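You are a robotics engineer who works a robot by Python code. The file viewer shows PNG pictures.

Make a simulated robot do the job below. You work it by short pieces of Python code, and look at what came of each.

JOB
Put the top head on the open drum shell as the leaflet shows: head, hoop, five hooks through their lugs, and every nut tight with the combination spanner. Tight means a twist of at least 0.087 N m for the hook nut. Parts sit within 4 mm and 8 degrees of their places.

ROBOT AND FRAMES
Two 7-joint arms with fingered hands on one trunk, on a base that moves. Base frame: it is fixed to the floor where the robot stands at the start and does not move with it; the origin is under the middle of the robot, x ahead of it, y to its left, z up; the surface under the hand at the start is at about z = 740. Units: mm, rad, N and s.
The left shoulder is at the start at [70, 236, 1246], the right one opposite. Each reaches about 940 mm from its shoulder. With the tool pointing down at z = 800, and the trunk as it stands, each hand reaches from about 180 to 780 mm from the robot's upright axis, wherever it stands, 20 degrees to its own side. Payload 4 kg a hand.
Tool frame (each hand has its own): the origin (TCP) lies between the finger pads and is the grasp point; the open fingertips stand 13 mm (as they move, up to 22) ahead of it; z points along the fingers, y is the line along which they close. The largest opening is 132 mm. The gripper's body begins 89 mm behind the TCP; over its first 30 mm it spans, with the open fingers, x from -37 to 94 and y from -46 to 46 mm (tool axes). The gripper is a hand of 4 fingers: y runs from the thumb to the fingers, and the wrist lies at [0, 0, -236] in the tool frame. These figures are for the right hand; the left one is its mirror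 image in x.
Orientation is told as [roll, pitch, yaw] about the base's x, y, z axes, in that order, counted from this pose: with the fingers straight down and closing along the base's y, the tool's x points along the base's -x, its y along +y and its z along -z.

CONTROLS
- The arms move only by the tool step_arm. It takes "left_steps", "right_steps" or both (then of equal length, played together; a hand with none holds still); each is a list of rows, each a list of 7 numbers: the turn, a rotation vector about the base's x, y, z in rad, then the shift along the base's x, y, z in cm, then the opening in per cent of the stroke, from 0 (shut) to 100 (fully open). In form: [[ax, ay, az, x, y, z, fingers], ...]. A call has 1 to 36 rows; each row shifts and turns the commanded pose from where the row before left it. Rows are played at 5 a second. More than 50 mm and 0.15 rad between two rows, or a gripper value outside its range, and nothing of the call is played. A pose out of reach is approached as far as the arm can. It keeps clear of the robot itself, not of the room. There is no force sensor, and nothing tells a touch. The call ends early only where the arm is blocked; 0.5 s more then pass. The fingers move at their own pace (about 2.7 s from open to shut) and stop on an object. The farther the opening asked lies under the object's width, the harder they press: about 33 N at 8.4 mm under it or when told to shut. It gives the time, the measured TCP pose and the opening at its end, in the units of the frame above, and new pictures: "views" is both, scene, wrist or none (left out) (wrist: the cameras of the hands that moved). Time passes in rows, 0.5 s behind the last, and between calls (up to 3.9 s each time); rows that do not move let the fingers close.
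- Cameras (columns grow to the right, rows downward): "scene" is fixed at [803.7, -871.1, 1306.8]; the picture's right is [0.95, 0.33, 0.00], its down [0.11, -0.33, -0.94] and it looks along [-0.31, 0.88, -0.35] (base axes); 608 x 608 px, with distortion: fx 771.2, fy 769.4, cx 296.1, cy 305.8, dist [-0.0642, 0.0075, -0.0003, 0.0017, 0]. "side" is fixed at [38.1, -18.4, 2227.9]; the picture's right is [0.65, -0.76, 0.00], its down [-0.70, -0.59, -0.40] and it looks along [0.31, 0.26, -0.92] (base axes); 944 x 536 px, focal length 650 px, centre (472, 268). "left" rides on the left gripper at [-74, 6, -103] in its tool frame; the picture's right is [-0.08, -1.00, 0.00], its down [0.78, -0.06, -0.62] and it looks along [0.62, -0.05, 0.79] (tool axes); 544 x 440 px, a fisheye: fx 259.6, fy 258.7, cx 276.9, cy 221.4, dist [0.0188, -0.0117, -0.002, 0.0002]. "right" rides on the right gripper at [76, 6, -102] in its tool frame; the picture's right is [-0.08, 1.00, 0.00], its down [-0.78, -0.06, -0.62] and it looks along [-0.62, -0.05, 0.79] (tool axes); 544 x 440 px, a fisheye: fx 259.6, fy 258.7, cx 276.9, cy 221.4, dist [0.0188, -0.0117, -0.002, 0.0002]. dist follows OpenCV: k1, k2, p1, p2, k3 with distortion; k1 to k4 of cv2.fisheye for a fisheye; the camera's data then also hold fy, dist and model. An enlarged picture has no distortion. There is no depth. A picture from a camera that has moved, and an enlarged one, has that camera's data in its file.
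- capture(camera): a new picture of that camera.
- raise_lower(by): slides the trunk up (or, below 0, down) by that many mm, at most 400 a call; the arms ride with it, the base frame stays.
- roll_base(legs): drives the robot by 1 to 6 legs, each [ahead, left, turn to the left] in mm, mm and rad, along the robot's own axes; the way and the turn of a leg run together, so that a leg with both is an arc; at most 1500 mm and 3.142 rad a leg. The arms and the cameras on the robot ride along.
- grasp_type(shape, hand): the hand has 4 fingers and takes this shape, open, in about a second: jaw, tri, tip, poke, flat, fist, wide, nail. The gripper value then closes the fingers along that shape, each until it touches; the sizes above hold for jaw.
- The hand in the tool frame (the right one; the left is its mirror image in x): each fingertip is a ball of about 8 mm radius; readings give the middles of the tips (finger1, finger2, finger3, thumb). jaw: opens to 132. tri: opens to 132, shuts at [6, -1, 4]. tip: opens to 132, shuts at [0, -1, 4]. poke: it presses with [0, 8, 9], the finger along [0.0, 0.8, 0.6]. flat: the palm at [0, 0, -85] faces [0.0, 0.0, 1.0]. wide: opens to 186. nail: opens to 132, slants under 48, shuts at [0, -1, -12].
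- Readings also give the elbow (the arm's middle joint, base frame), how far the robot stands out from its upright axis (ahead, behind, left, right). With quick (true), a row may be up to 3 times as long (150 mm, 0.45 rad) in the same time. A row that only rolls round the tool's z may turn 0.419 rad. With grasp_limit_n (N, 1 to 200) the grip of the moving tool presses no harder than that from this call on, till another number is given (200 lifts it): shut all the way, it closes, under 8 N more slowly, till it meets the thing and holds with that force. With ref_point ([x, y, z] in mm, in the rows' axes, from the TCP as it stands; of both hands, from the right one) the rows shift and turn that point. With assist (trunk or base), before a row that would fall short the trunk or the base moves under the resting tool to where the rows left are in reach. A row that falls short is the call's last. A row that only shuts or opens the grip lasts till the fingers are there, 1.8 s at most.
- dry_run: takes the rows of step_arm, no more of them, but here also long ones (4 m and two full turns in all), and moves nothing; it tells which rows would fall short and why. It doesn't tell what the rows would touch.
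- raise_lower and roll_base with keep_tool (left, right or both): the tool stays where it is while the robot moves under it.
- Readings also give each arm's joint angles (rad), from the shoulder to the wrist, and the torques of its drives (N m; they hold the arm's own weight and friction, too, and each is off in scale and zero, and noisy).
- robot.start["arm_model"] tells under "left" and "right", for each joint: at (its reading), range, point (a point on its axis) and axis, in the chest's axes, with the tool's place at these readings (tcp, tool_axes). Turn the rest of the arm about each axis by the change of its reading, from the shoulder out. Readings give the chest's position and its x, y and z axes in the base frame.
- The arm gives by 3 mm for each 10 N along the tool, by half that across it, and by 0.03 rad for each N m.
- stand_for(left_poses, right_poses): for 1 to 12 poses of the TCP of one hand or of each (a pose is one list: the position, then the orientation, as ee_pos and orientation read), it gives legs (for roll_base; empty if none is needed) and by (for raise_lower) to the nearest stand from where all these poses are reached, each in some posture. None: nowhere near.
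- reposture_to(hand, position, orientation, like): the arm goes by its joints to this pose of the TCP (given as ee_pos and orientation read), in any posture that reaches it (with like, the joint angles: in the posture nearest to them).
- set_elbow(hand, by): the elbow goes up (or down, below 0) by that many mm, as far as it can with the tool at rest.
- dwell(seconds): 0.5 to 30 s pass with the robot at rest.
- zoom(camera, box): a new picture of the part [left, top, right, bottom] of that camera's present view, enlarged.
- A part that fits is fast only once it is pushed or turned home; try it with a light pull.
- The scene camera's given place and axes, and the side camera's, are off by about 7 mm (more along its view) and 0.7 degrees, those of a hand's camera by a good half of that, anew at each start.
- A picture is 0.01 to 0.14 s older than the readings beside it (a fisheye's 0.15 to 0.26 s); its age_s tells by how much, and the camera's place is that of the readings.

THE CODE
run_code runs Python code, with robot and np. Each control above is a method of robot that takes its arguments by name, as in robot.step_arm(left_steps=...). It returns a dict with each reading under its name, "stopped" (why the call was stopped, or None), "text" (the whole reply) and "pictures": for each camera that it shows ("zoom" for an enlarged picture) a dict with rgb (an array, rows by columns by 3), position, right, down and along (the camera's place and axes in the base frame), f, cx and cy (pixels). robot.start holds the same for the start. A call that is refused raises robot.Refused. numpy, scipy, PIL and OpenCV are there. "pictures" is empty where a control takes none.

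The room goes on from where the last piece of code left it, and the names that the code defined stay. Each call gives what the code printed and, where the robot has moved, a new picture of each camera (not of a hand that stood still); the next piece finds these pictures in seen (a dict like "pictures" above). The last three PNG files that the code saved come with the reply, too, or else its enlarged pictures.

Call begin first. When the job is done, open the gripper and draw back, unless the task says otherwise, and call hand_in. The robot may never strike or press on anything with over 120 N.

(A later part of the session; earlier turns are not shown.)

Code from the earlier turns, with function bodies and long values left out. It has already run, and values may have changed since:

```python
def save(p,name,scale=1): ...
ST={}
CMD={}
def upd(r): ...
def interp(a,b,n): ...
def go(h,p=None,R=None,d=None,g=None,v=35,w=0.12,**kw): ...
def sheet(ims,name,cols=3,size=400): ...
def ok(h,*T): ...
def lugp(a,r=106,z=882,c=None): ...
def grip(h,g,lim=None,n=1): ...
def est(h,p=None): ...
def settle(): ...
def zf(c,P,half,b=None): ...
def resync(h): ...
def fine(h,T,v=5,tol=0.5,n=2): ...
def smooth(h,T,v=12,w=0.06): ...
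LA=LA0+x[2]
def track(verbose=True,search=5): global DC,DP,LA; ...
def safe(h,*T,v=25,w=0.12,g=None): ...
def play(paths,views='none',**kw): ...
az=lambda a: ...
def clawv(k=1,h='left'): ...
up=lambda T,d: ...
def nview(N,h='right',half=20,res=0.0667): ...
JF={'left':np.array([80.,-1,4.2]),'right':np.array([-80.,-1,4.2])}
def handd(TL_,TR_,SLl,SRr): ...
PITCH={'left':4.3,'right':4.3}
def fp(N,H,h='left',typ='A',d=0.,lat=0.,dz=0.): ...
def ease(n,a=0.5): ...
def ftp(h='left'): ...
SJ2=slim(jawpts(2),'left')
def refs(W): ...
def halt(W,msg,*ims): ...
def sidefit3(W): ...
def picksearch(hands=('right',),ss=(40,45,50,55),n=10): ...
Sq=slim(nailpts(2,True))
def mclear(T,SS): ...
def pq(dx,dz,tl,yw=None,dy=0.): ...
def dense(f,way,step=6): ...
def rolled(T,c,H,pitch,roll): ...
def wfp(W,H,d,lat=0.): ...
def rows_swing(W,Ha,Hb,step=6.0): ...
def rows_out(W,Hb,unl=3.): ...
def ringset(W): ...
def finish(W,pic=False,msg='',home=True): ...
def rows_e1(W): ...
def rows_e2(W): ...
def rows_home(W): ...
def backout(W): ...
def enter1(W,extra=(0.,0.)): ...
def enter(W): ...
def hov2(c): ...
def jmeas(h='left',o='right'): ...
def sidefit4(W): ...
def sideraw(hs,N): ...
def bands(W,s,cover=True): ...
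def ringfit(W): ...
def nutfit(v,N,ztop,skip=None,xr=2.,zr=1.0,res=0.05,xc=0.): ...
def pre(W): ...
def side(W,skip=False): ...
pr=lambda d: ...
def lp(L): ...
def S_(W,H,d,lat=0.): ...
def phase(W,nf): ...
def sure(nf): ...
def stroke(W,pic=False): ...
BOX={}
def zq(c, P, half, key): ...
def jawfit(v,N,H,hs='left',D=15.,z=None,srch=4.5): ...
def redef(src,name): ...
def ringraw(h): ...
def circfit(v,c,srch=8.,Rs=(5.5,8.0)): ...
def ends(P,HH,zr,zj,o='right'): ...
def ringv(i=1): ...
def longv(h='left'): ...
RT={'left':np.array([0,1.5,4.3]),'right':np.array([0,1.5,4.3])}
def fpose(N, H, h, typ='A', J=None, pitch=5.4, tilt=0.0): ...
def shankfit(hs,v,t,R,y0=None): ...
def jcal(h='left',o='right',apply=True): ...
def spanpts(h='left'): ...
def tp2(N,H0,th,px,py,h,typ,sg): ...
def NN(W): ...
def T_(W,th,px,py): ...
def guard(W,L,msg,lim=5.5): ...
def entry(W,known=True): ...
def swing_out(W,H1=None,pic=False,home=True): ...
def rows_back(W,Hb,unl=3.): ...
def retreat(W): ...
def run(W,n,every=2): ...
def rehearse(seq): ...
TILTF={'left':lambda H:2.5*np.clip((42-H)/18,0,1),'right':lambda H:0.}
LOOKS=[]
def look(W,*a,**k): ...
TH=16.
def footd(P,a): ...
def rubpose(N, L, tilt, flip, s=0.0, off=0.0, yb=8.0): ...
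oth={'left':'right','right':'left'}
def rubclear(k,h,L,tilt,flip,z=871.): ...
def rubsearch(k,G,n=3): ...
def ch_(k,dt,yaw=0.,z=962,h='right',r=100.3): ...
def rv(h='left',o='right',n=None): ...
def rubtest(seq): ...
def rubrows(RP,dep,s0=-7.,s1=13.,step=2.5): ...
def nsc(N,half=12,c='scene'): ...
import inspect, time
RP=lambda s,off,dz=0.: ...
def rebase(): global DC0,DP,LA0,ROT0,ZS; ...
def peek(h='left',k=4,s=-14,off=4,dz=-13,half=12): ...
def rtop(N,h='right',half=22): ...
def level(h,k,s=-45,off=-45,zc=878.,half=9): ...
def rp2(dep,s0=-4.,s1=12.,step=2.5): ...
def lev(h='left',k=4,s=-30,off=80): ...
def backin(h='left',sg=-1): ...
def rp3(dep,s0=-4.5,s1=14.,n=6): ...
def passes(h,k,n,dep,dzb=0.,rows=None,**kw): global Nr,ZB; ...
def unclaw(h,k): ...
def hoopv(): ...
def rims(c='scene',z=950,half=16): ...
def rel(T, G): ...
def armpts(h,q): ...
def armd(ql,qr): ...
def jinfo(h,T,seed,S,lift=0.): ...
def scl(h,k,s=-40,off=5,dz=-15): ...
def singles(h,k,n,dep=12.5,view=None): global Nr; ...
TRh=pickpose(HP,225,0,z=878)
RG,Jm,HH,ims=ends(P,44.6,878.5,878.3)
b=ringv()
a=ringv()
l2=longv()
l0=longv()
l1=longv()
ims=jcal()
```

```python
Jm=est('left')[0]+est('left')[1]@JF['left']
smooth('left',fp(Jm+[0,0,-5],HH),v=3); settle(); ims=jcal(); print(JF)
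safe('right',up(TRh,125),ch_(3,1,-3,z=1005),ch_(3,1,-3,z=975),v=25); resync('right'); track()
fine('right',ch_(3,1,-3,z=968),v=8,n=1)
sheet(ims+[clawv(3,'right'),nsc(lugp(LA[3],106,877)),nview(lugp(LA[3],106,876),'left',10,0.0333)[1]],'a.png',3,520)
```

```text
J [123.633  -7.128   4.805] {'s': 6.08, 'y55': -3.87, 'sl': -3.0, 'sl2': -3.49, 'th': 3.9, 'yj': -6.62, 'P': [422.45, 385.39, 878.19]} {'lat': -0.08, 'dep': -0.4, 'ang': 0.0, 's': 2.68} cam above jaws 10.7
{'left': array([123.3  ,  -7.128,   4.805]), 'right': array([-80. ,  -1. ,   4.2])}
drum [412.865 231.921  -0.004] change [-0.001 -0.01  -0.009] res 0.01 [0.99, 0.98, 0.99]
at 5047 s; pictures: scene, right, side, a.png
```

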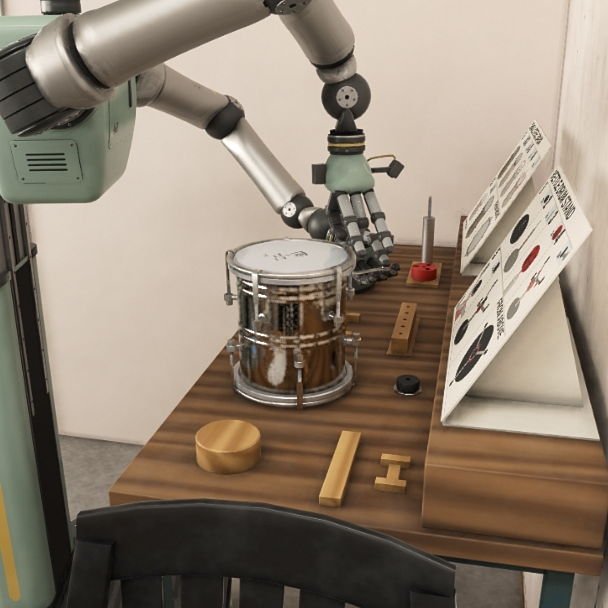

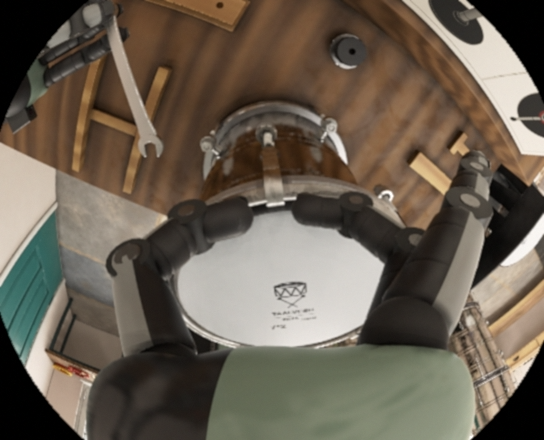

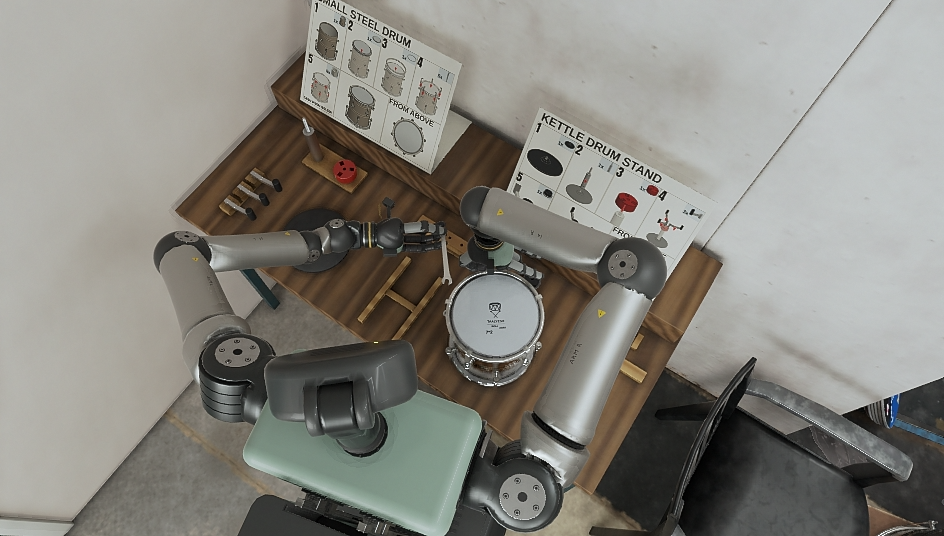

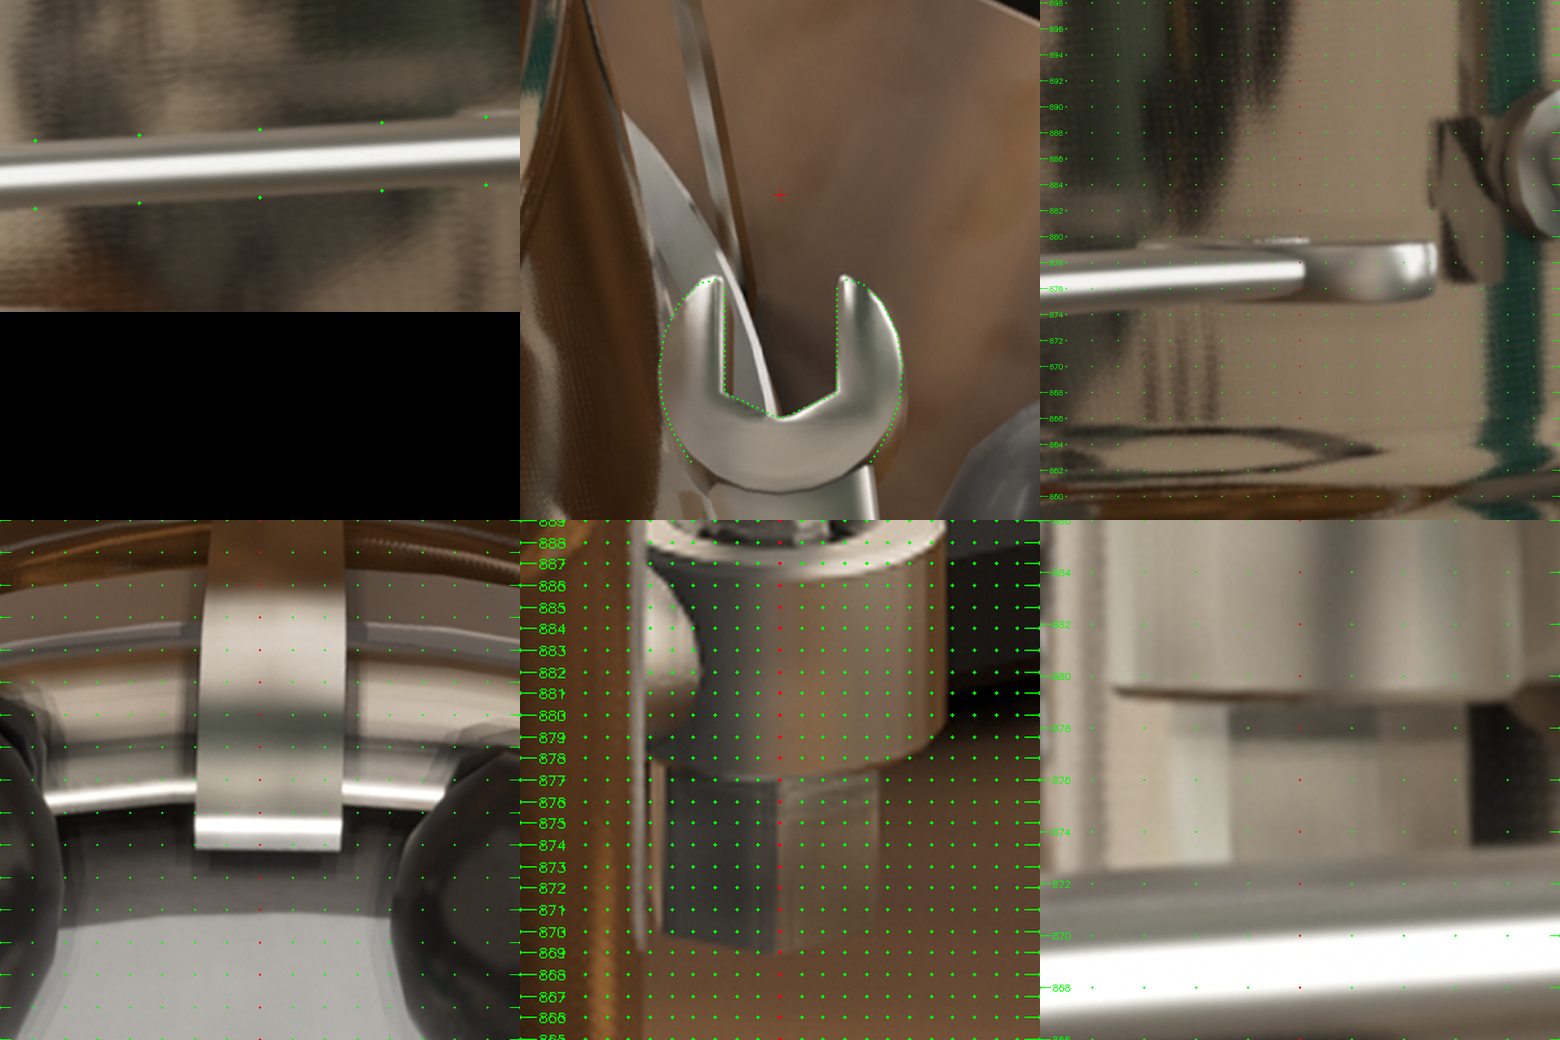

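```python
fine('right',ch_(3,-0.8,-3,z=962.3,r=99.5),v=4); a=clawv(3,'right'); grip('right',0,7); settle(); go('right',d=[0,0,-0.6],v=2)
PITCH['left']=5.0; TILTF['left']=lambda H:2.5*np.clip((42-H)/18,0,1)
def spanpts(h='left'):
    a,b=RT[h],JF[h]; return np.array([[*(a+(b-a)*s),6.] for s in np.linspace(0.1,0.8,8)])
SW=np.r_[SJ2,spanpts()]
def newW(k,hs,typ,H0,Hmin,Hmax,gap=0.2,sg=-1):
    global IDN; IDN+=1; BOX.clear()
    W=dict(N=lugp(LA[k],105.8,879.8-gap-4.3),H0=H0,H1=H0+63,hs=hs,hc=oth[hs],typ=typ,n=0,gap=gap,sw=63.,ang0=0.,k=k,low=0.5,c=np.zeros(3),cal=np.zeros(3),sg=sg,zb=-0.8,Hmin=Hmin,Hmax=Hmax,id=IDN)
    W['N0']=W['N'].copy(); return W
IDN=10; W=newW(3,'left','A',65.,18.,101.,gap=0.3)
way=[fp(W['N'],50,d=60),fp(W['N'],50,d=28),T_(W,TH,7,-14)]; PP=[]; a_=CMD['left']
for b_ in way: PP+=interp(a_,b_,5); a_=b_
print([(mclear(T,[SW])[:2],round(handd(T,CMD['right'],SW,Sq))) for T in PP]); assert ok('left',*way)
for T in way: smooth('left',T,v=14)
resync('left'); smooth('left',T_(W,TH,7,-12),v=3)
refs(W); L=look(W,TH,7,-12,True); print(lp(L),pr(L['s']),pr(L['s']['nf']),phase(W,L['s']['nf'])); ftp()
sheet([L['f']['im'],L['s']['im'],L['s']['k']['im'],L['s']['nf']['im'],clawv(3,'right'),a],'a.png',3,520)
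```

```text
[((59.6, 'block'), 109), ((56.9, 'block'), 106), ((44.7, 'shelf'), 106), ((28.4, 'shelf'), 110), ((16.1, 'shelf'), 118), ((19.0, 'shelf'), 114), ((22.3, 'shelf'), 110), ((26.1, 'shelf'), 106), ((30.4, 'shelf'), 102), ((35.0, 'shelf'), 99), ((35.6, 'shelf'), 98), ((35.5, 'lug3'), 98), ((34.4, 'lug3'), 97), ((33.3, 'lug3'), 97), ((32.3, 'lug3'), 96)]
tip 6.7 -10.8 e -0.3 1.3 u 0.0 0.0 z 877.5(4.8) a 0.0 s 2.6 ph 50(3.1,1.5) {'zl': 879.55, 'zr': 877.34, 'zj': 877.54, 'sc': 4.84, 'gap': 0.2} {'s': 3.07, 'mg': 1.48, 'x': -0.0, 'caz': 49.67, 'ca': 72.67, 'zt': 879.35} -0.7283573501522511
left w 0.0 fy [ 3.7  6.3  6.2 -6.9] fz [4.2 4.5 5.4 2.9] fx [-23.2   0.1  23.1   0.5]
at 5060 s; pictures: scene, right, left, side, a.png
```

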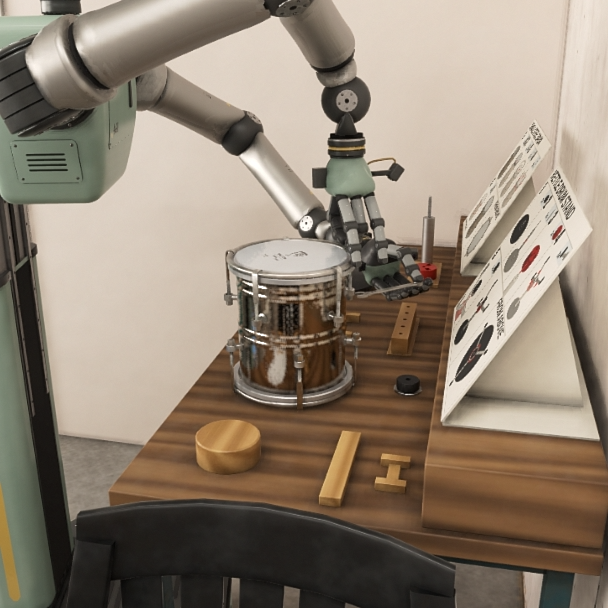

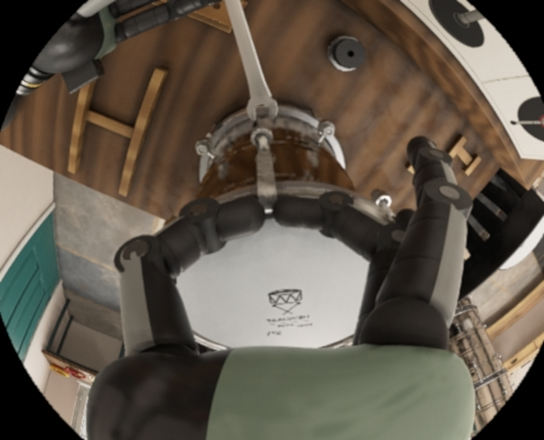

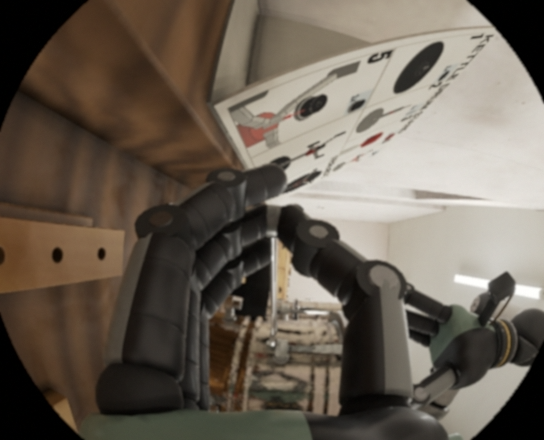

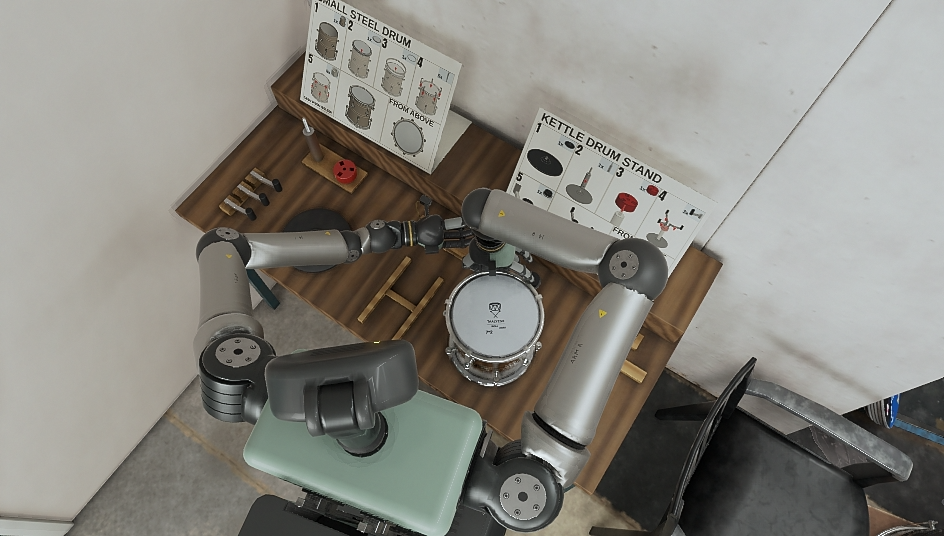

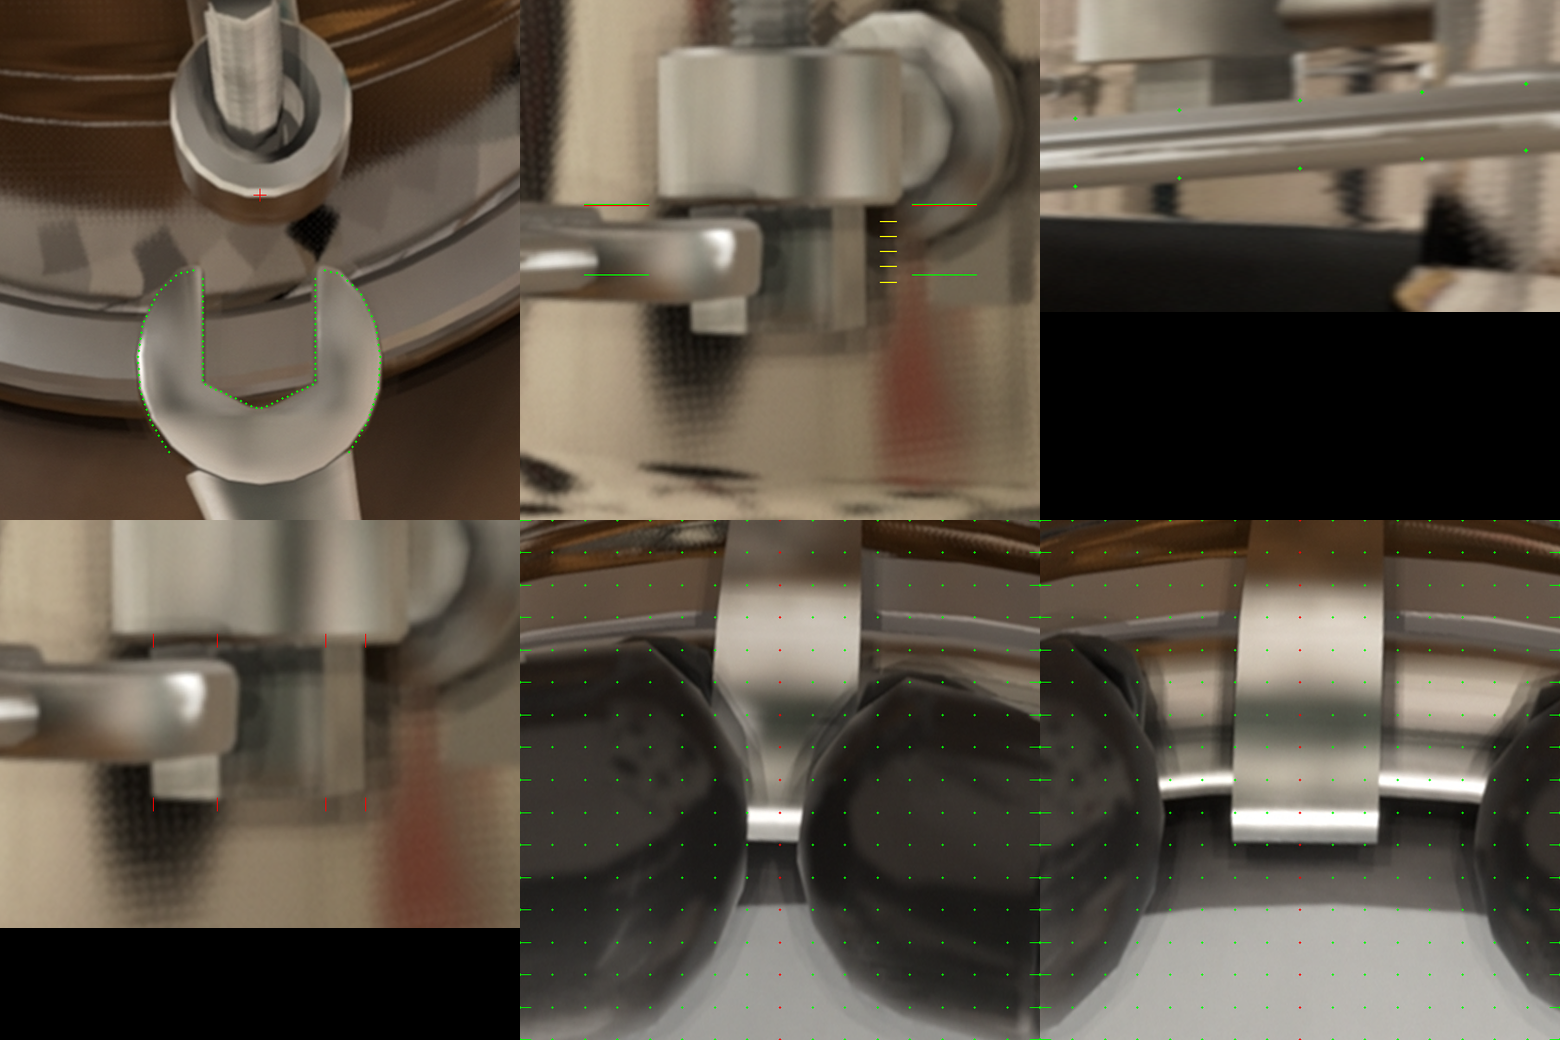

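```python
for i in range(3):
    upd(robot.dwell(seconds=0.5)); ftp()
save(np.vstack([l1,longv()]),'b.png'); t,R=est('left')
sheet([zf('left',t+R@[0,0,4],25),zf('scene',t+R@[10,0,4],35)],'a.png',2,600)
```

```text
left w 0.0 fy [ 3.7  6.3  6.2 -6.9] fz [4.2 4.5 5.4 2.9] fx [-23.2   0.1  23.1   0.5]
left w 0.0 fy [ 3.7  6.3  6.2 -6.9] fz [4.2 4.5 5.4 2.9] fx [-23.2   0.1  23.1   0.5]
left w 0.0 fy [ 3.7  6.3  6.2 -6.9] fz [4.2 4.5 5.4 2.9] fx [-23.2   0.1  23.1   0.5]
at 5062 s; pictures: scene, side, b.png, a.png
```

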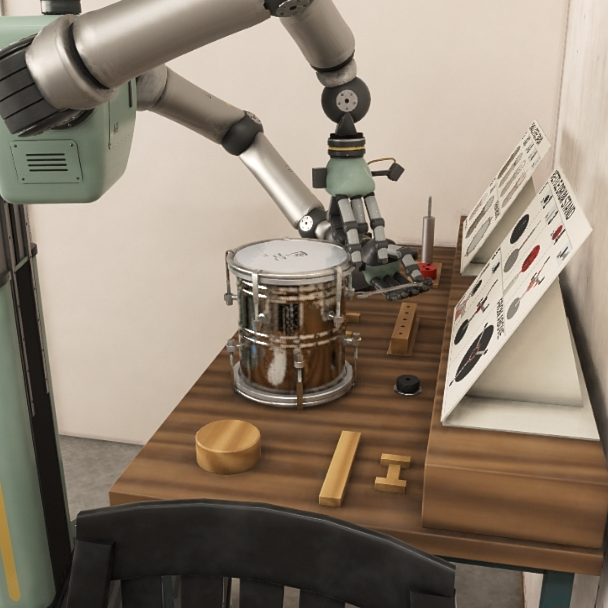

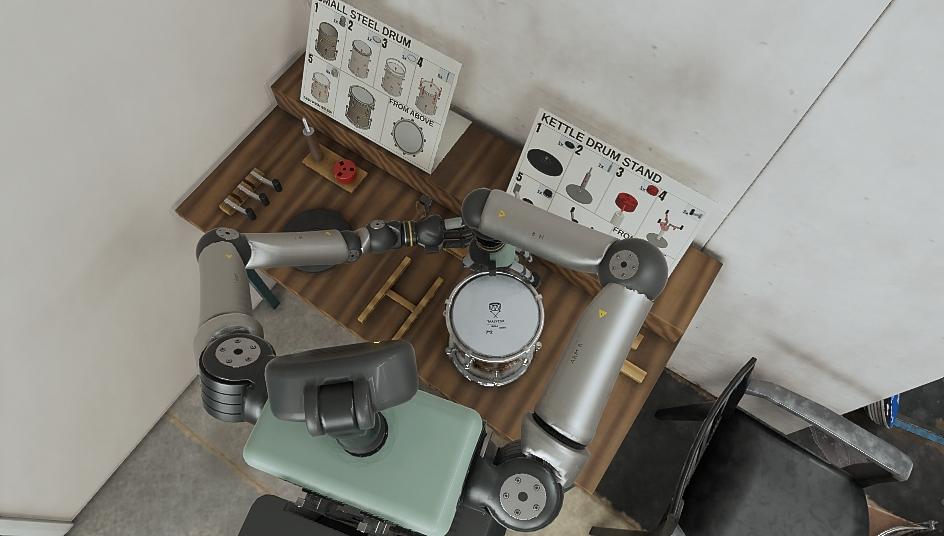

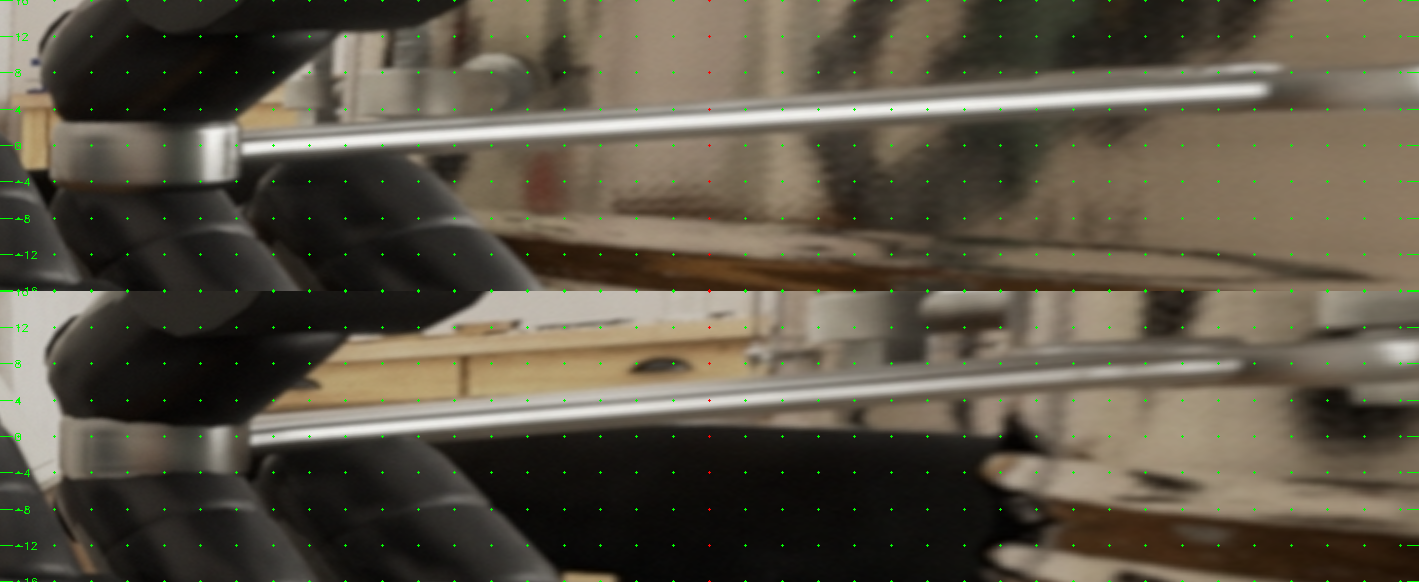

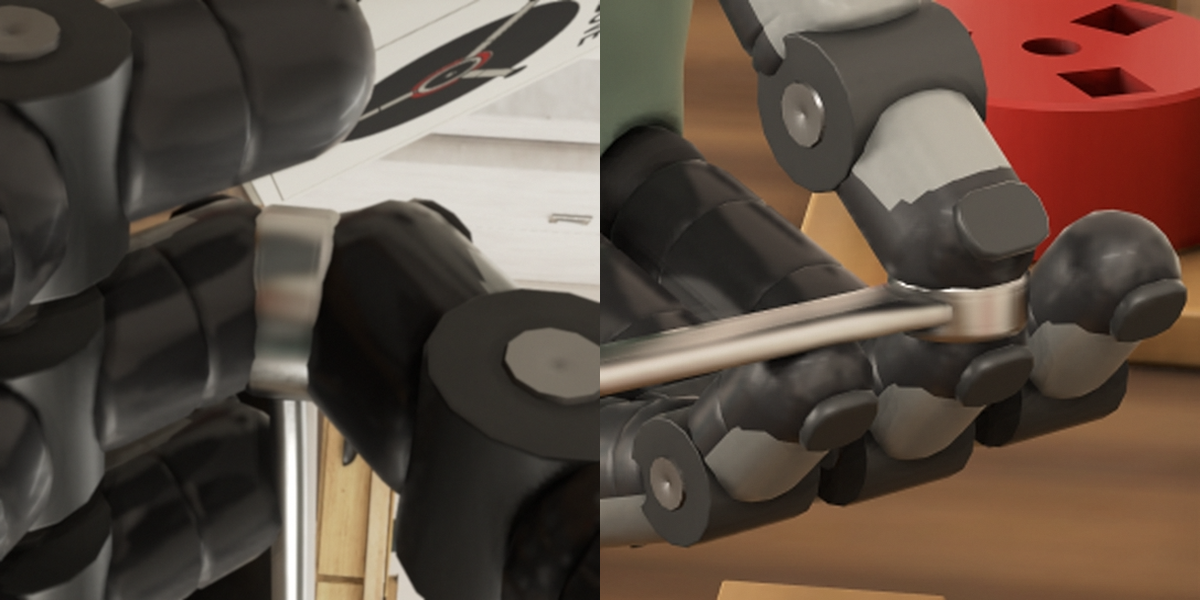

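```python
def guard(W,L,msg,lim=5.5):
    f,s=L['f'],L['s']; ft=np.array(ST[W['hs']+'_fingertips'])
    if f['s']<1.3 or s['sc']<2.5 or np.abs(L['e']).max()>lim or abs(f['ang']-W['ang0'])>5 or np.abs(L['ld']).max()>W.get('lugmax',1.0) or not 10.5<ft[1,1]-ft[3,1]<21: halt(W,'guard '+msg+' | '+lp(L)+' lug %s fy %s'%(L['ld'],ft[:,1]),f['im'],s['im'],s['k']['im'],s['nf']['im'])
W['zb']=-1.2; W['H0']=64.3; W['b']=0.2; W['fw']=1.2; PRE=1.6; YT=-2.3; t0=time.time()
good,msg=entry(W); print(good,msg,round(time.time()-t0)); L=W['L']; ftp()
sheet([x for l in LOOKS[-4:] for x in l],'a.png',4,400); print(lp(L))
```

```text
False n0 g0.30(0.2) dp -1? y55 -5.5 e 0.5 -1.3 -2.1| 6.7 -2.7| 5.3 -1.6| 5.4 -1.9| 6.1 -2.2| 6.3 -2.4| 4.7 -2.4| 6.3 -2.1 no fit 54
left w 0.0 fy [ 3.7  6.3  6.2 -6.9] fz [4.2 4.5 5.4 2.9] fx [-23.2   0.1  23.1   0.5]
tip 6.3 -2.1 e -0.7 0.2 u -0.0 0.1 z 875.0(5.6) a 0.0 s 2.0 ph 19(3.5,0.2)
at 5072 s; pictures: scene, left, side, a.png
```

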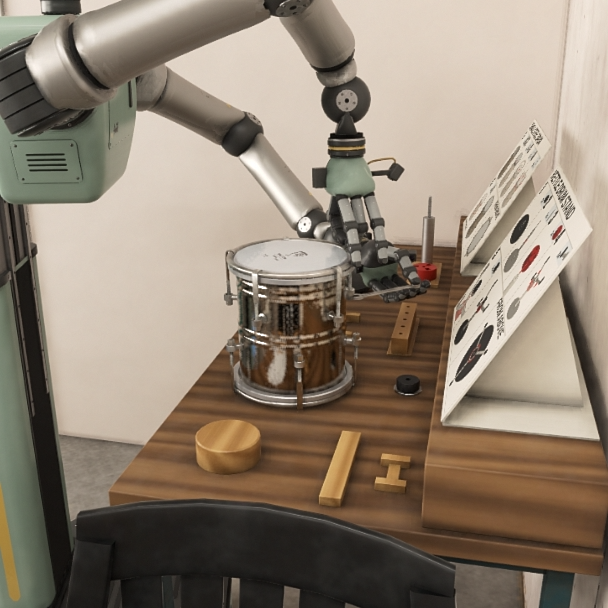

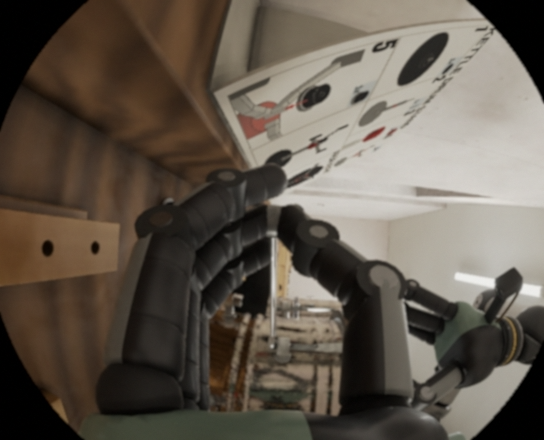

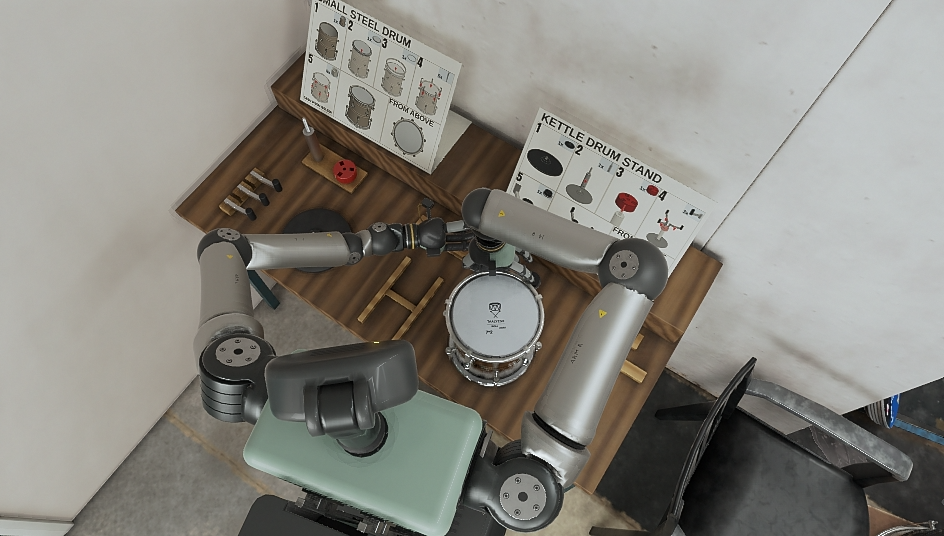

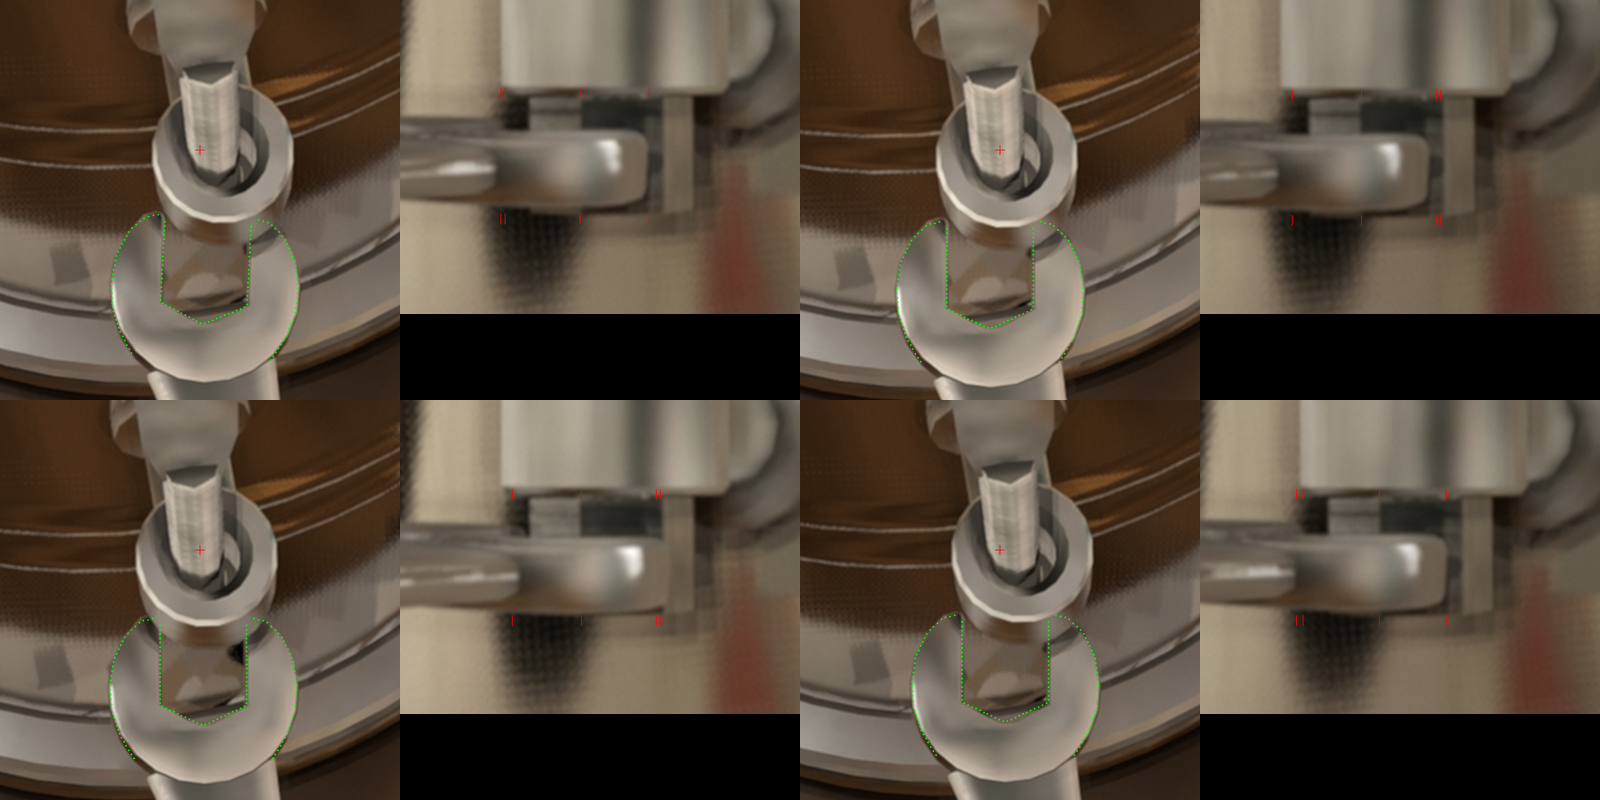

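```python
def cur(W,th):
    T0=T_(W,th,0,0)[0]; A=np.c_[(T_(W,th,1,0)[0]-T0)[:2],(T_(W,th,0,1)[0]-T0)[:2]]; return np.linalg.solve(A,(CMD[W['hs']][0]-T0)[:2])
def lk(W,th,px,py,tag=''):
    L=look(W,th,px,py); guard(W,L,tag); W['L']=L; print(tag,'cmd',cur(W,th).round(1),lp(L)); return L
def mv(W,th0,p0,th1,p1,n=3,hold=1):
    P=[T_(W,th0+(th1-th0)*s,*(np.array(p0)+(np.array(p1)-np.array(p0))*s)) for s in ease(n,0.4)]; play({W['hs']:P+[P[-1]]*hold})
p=cur(W,TH); q=p+[-3.3,-0.1]; mv(W,TH,p,TH,q,4); L=lk(W,TH,5.,-2.2,'pre')
sheet([L['f']['im'],L['s']['nf']['im']],'a.png',2,600)
```

```text
pre cmd [ 4.7 -2.9] tip 5.2 -1.6 e 0.2 0.6 u -0.0 0.0 z 873.8(5.2) a 0.0 s 2.1 ph 52(3.2,1.7)
at 5073 s; pictures: scene, side, a.png
```

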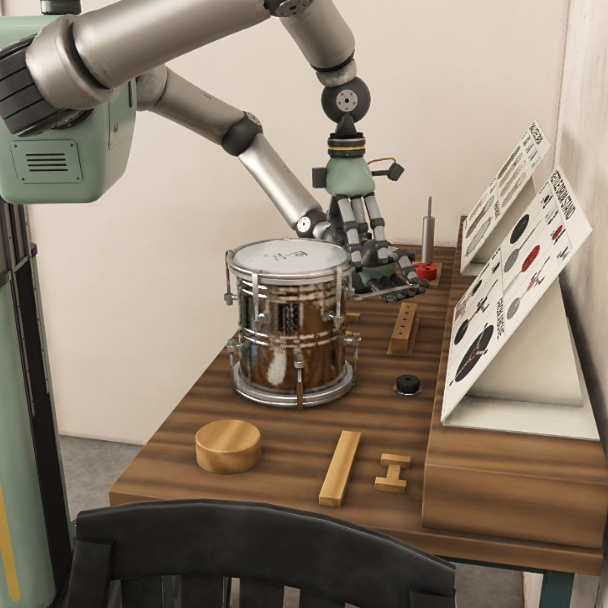

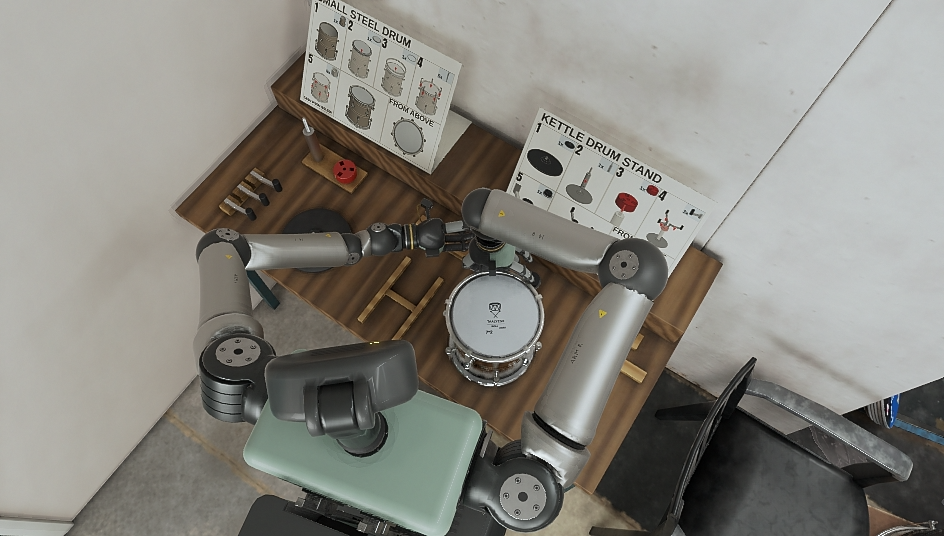

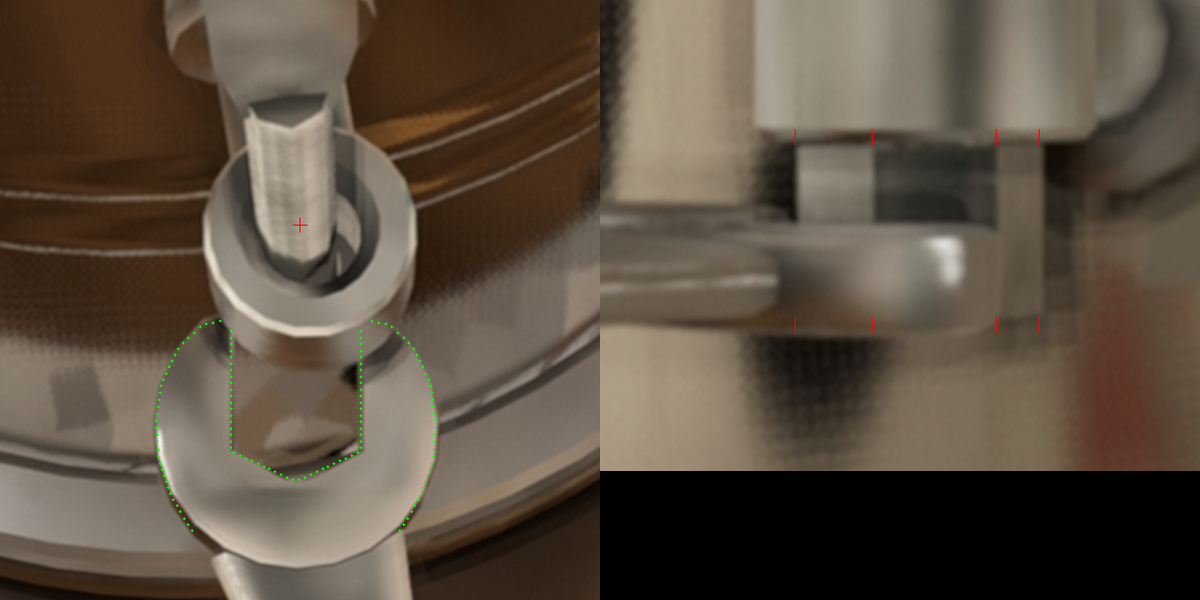

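```python
p=cur(W,TH); W['c'][2]+=1.2; q=p+[-0.7,0]; mv(W,TH,q,1,q+[0,0.3],5,1); L=lk(W,1,5.,-1.5,'sq'); a=[L['f']['im'],L['s']['nf']['im']]
p=cur(W,1); mv(W,1,p,1,p+[0,1.8],2,1); L=lk(W,1,5.,0,'in')
sheet(a+[L['f']['im'],L['s']['nf']['im']],'a.png',2,600)
```

```text
sq cmd [ 4.  -2.6] tip 3.9 -3.0 e -1.4 -1.4 u -0.3 0.1 z 874.0(3.6) a 0.0 s 2.0 ph 50(4.5,0.8)
in cmd [ 4.  -0.8] tip 3.8 -2.6 e -1.6 -2.4 u -0.4 0.2 z 873.9(3.5) a 1.0 s 1.9 ph 23(4.7,0.0)
at 5077 s; pictures: scene, left, side, a.png
```

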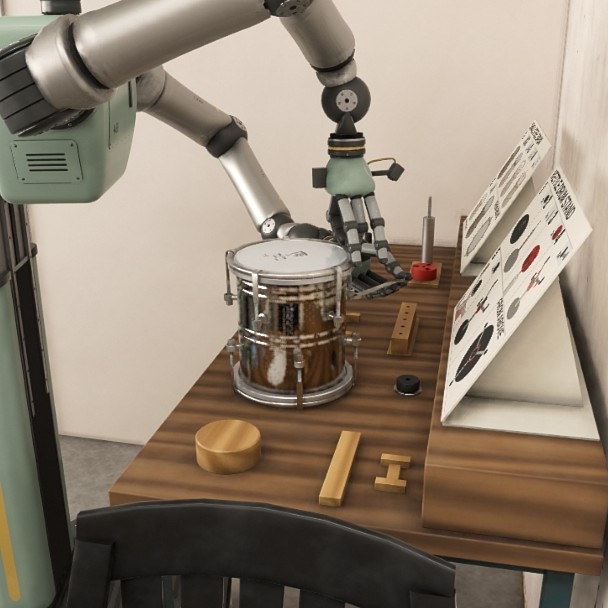

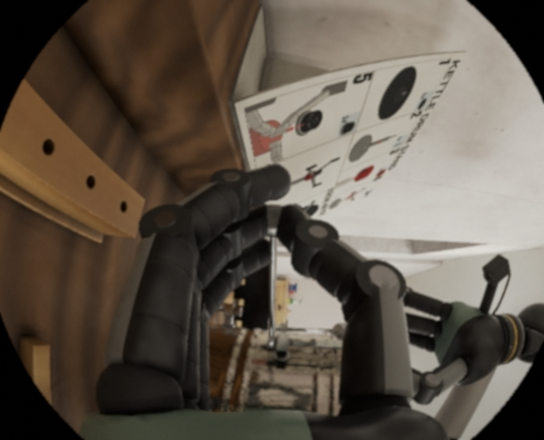

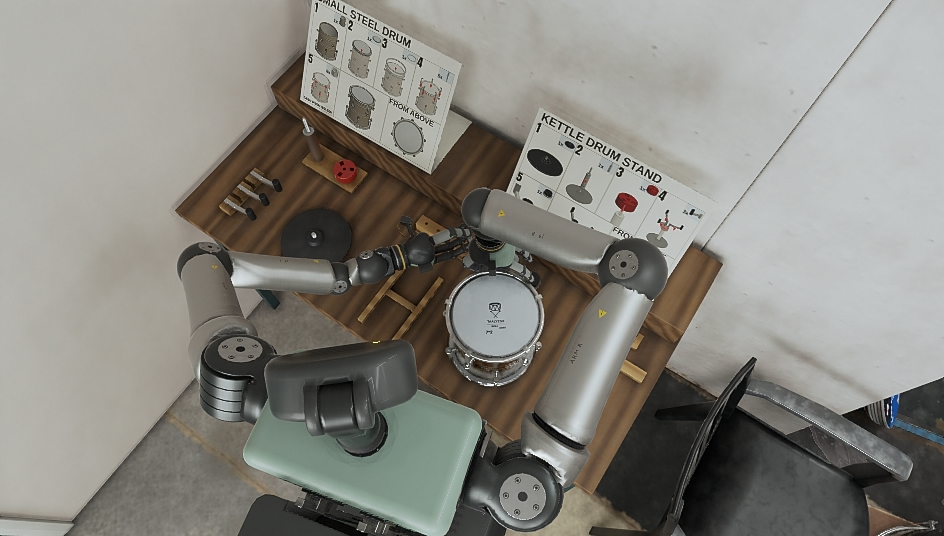

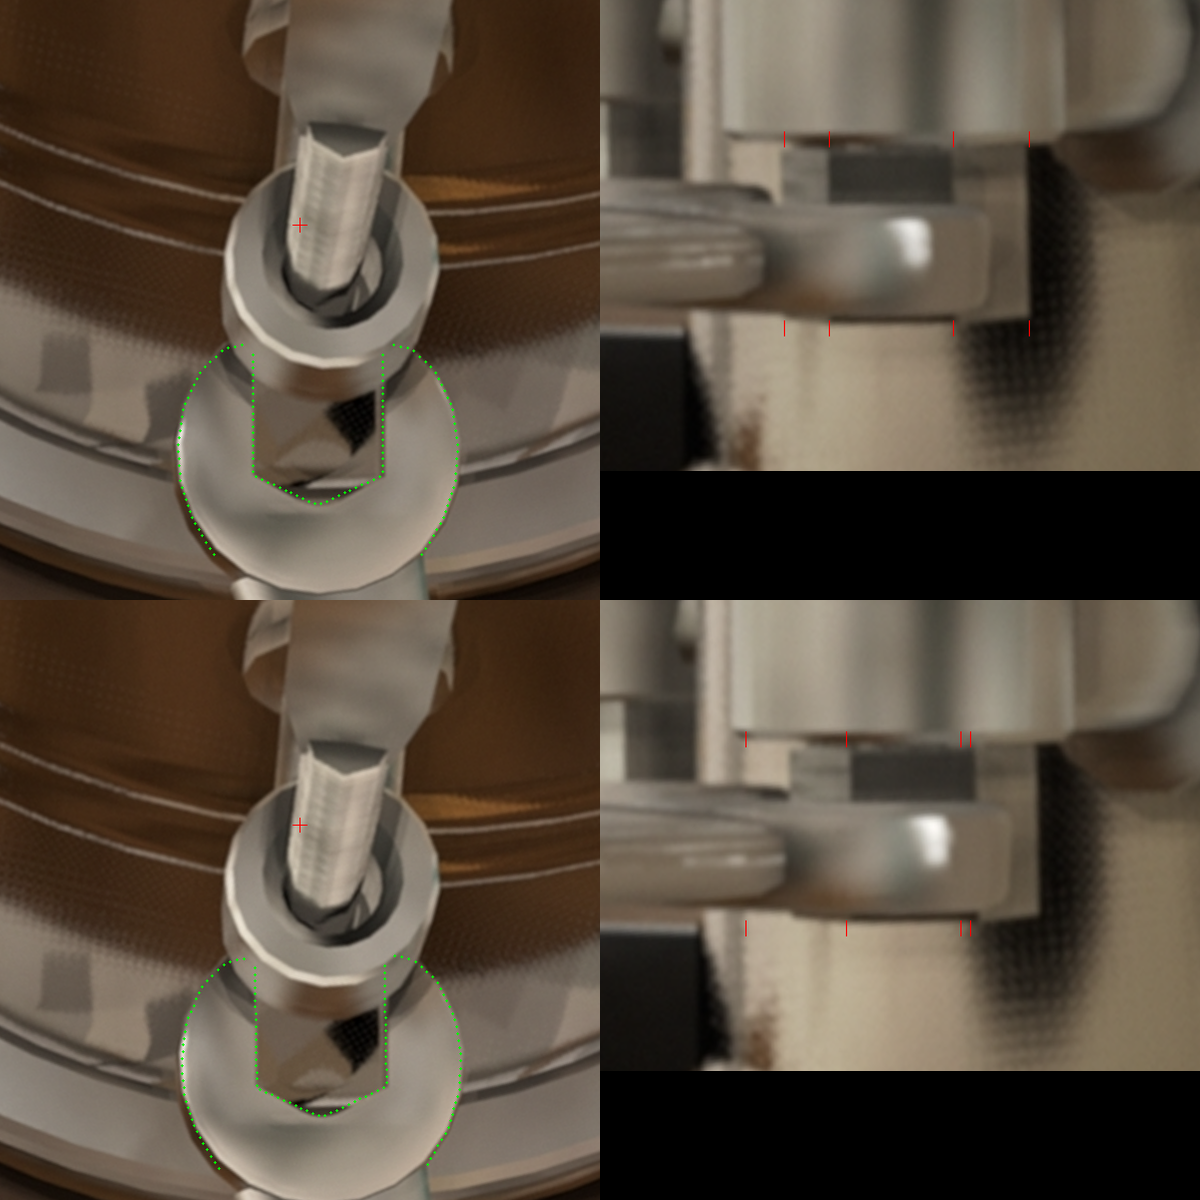

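```python
src=inspect.getsource(side).replace("nf=nutfit(v,N,zl-gp,skip=zr if skip else None,zr=0.7,xr=2.5)",
"m=(Z>zl+1.5)&(Z<zl+4.5); gx=np.sqrt(np.linalg.norm(gaussian_filter(I[m].mean(0),(1.5,0),order=(1,0)),axis=1)); xs=np.arange(-2.5,2.5,0.05); xl=xs[(np.interp(xs-7.85,X,gx)+np.interp(xs+7.85,X,gx)).argmax()]\n    nf=nutfit(v,N,zl-gp,skip=zr if skip else None,zr=0.7,xr=1.4,xc=xl); nf['xl']=xl")
redef(src,'side')
s=side(W,True); print(pr(s['nf']))
p=cur(W,1); q=p+[0,-1.0]; mv(W,1,p,1,q,2,0); mv(W,1,q,-8.3,q,3,1)
def setH(W,H):
    # same hand pose, new reference angle
    th=(W['H0']+W['sg']*W.get('th',0)-H)*W['sg']; W['H0']=H; W['th']=th
W['H0']=72.6; L=lk(W,0,4.,-3,'re'); a=[L['f']['im'],L['s']['nf']['im']]
p=cur(W,0); mv(W,0,p,0,p+[0.3,1.3],2,0); p=cur(W,0); mv(W,0,p,0,p+[2.4,0.4],6,1); L=lk(W,0,5.,-2,'sweep')
sheet(a+[L['f']['im'],L['s']['nf']['im']],'a.png',2,600)
```

```text
{'s': 4.28, 'mg': 1.01, 'x': -1.85, 'caz': 22.58, 'ca': 88.58, 'zt': 879.5, 'xl': -1.6}
re cmd [ 4.4 -1.1] tip 3.7 -2.6 e -0.6 0.6 u -0.3 0.1 z 875.0(4.6) a 0.0 s 2.1 ph 13(4.7,2.5)
sweep cmd [7.1 0.6] tip 3.9 -2.5 e -1.1 -0.1 u 0.0 0.4 z 874.7(4.8) a 0.0 s 1.9 ph 13(4.9,2.4)
at 5082 s; pictures: scene, left, side, a.png
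```

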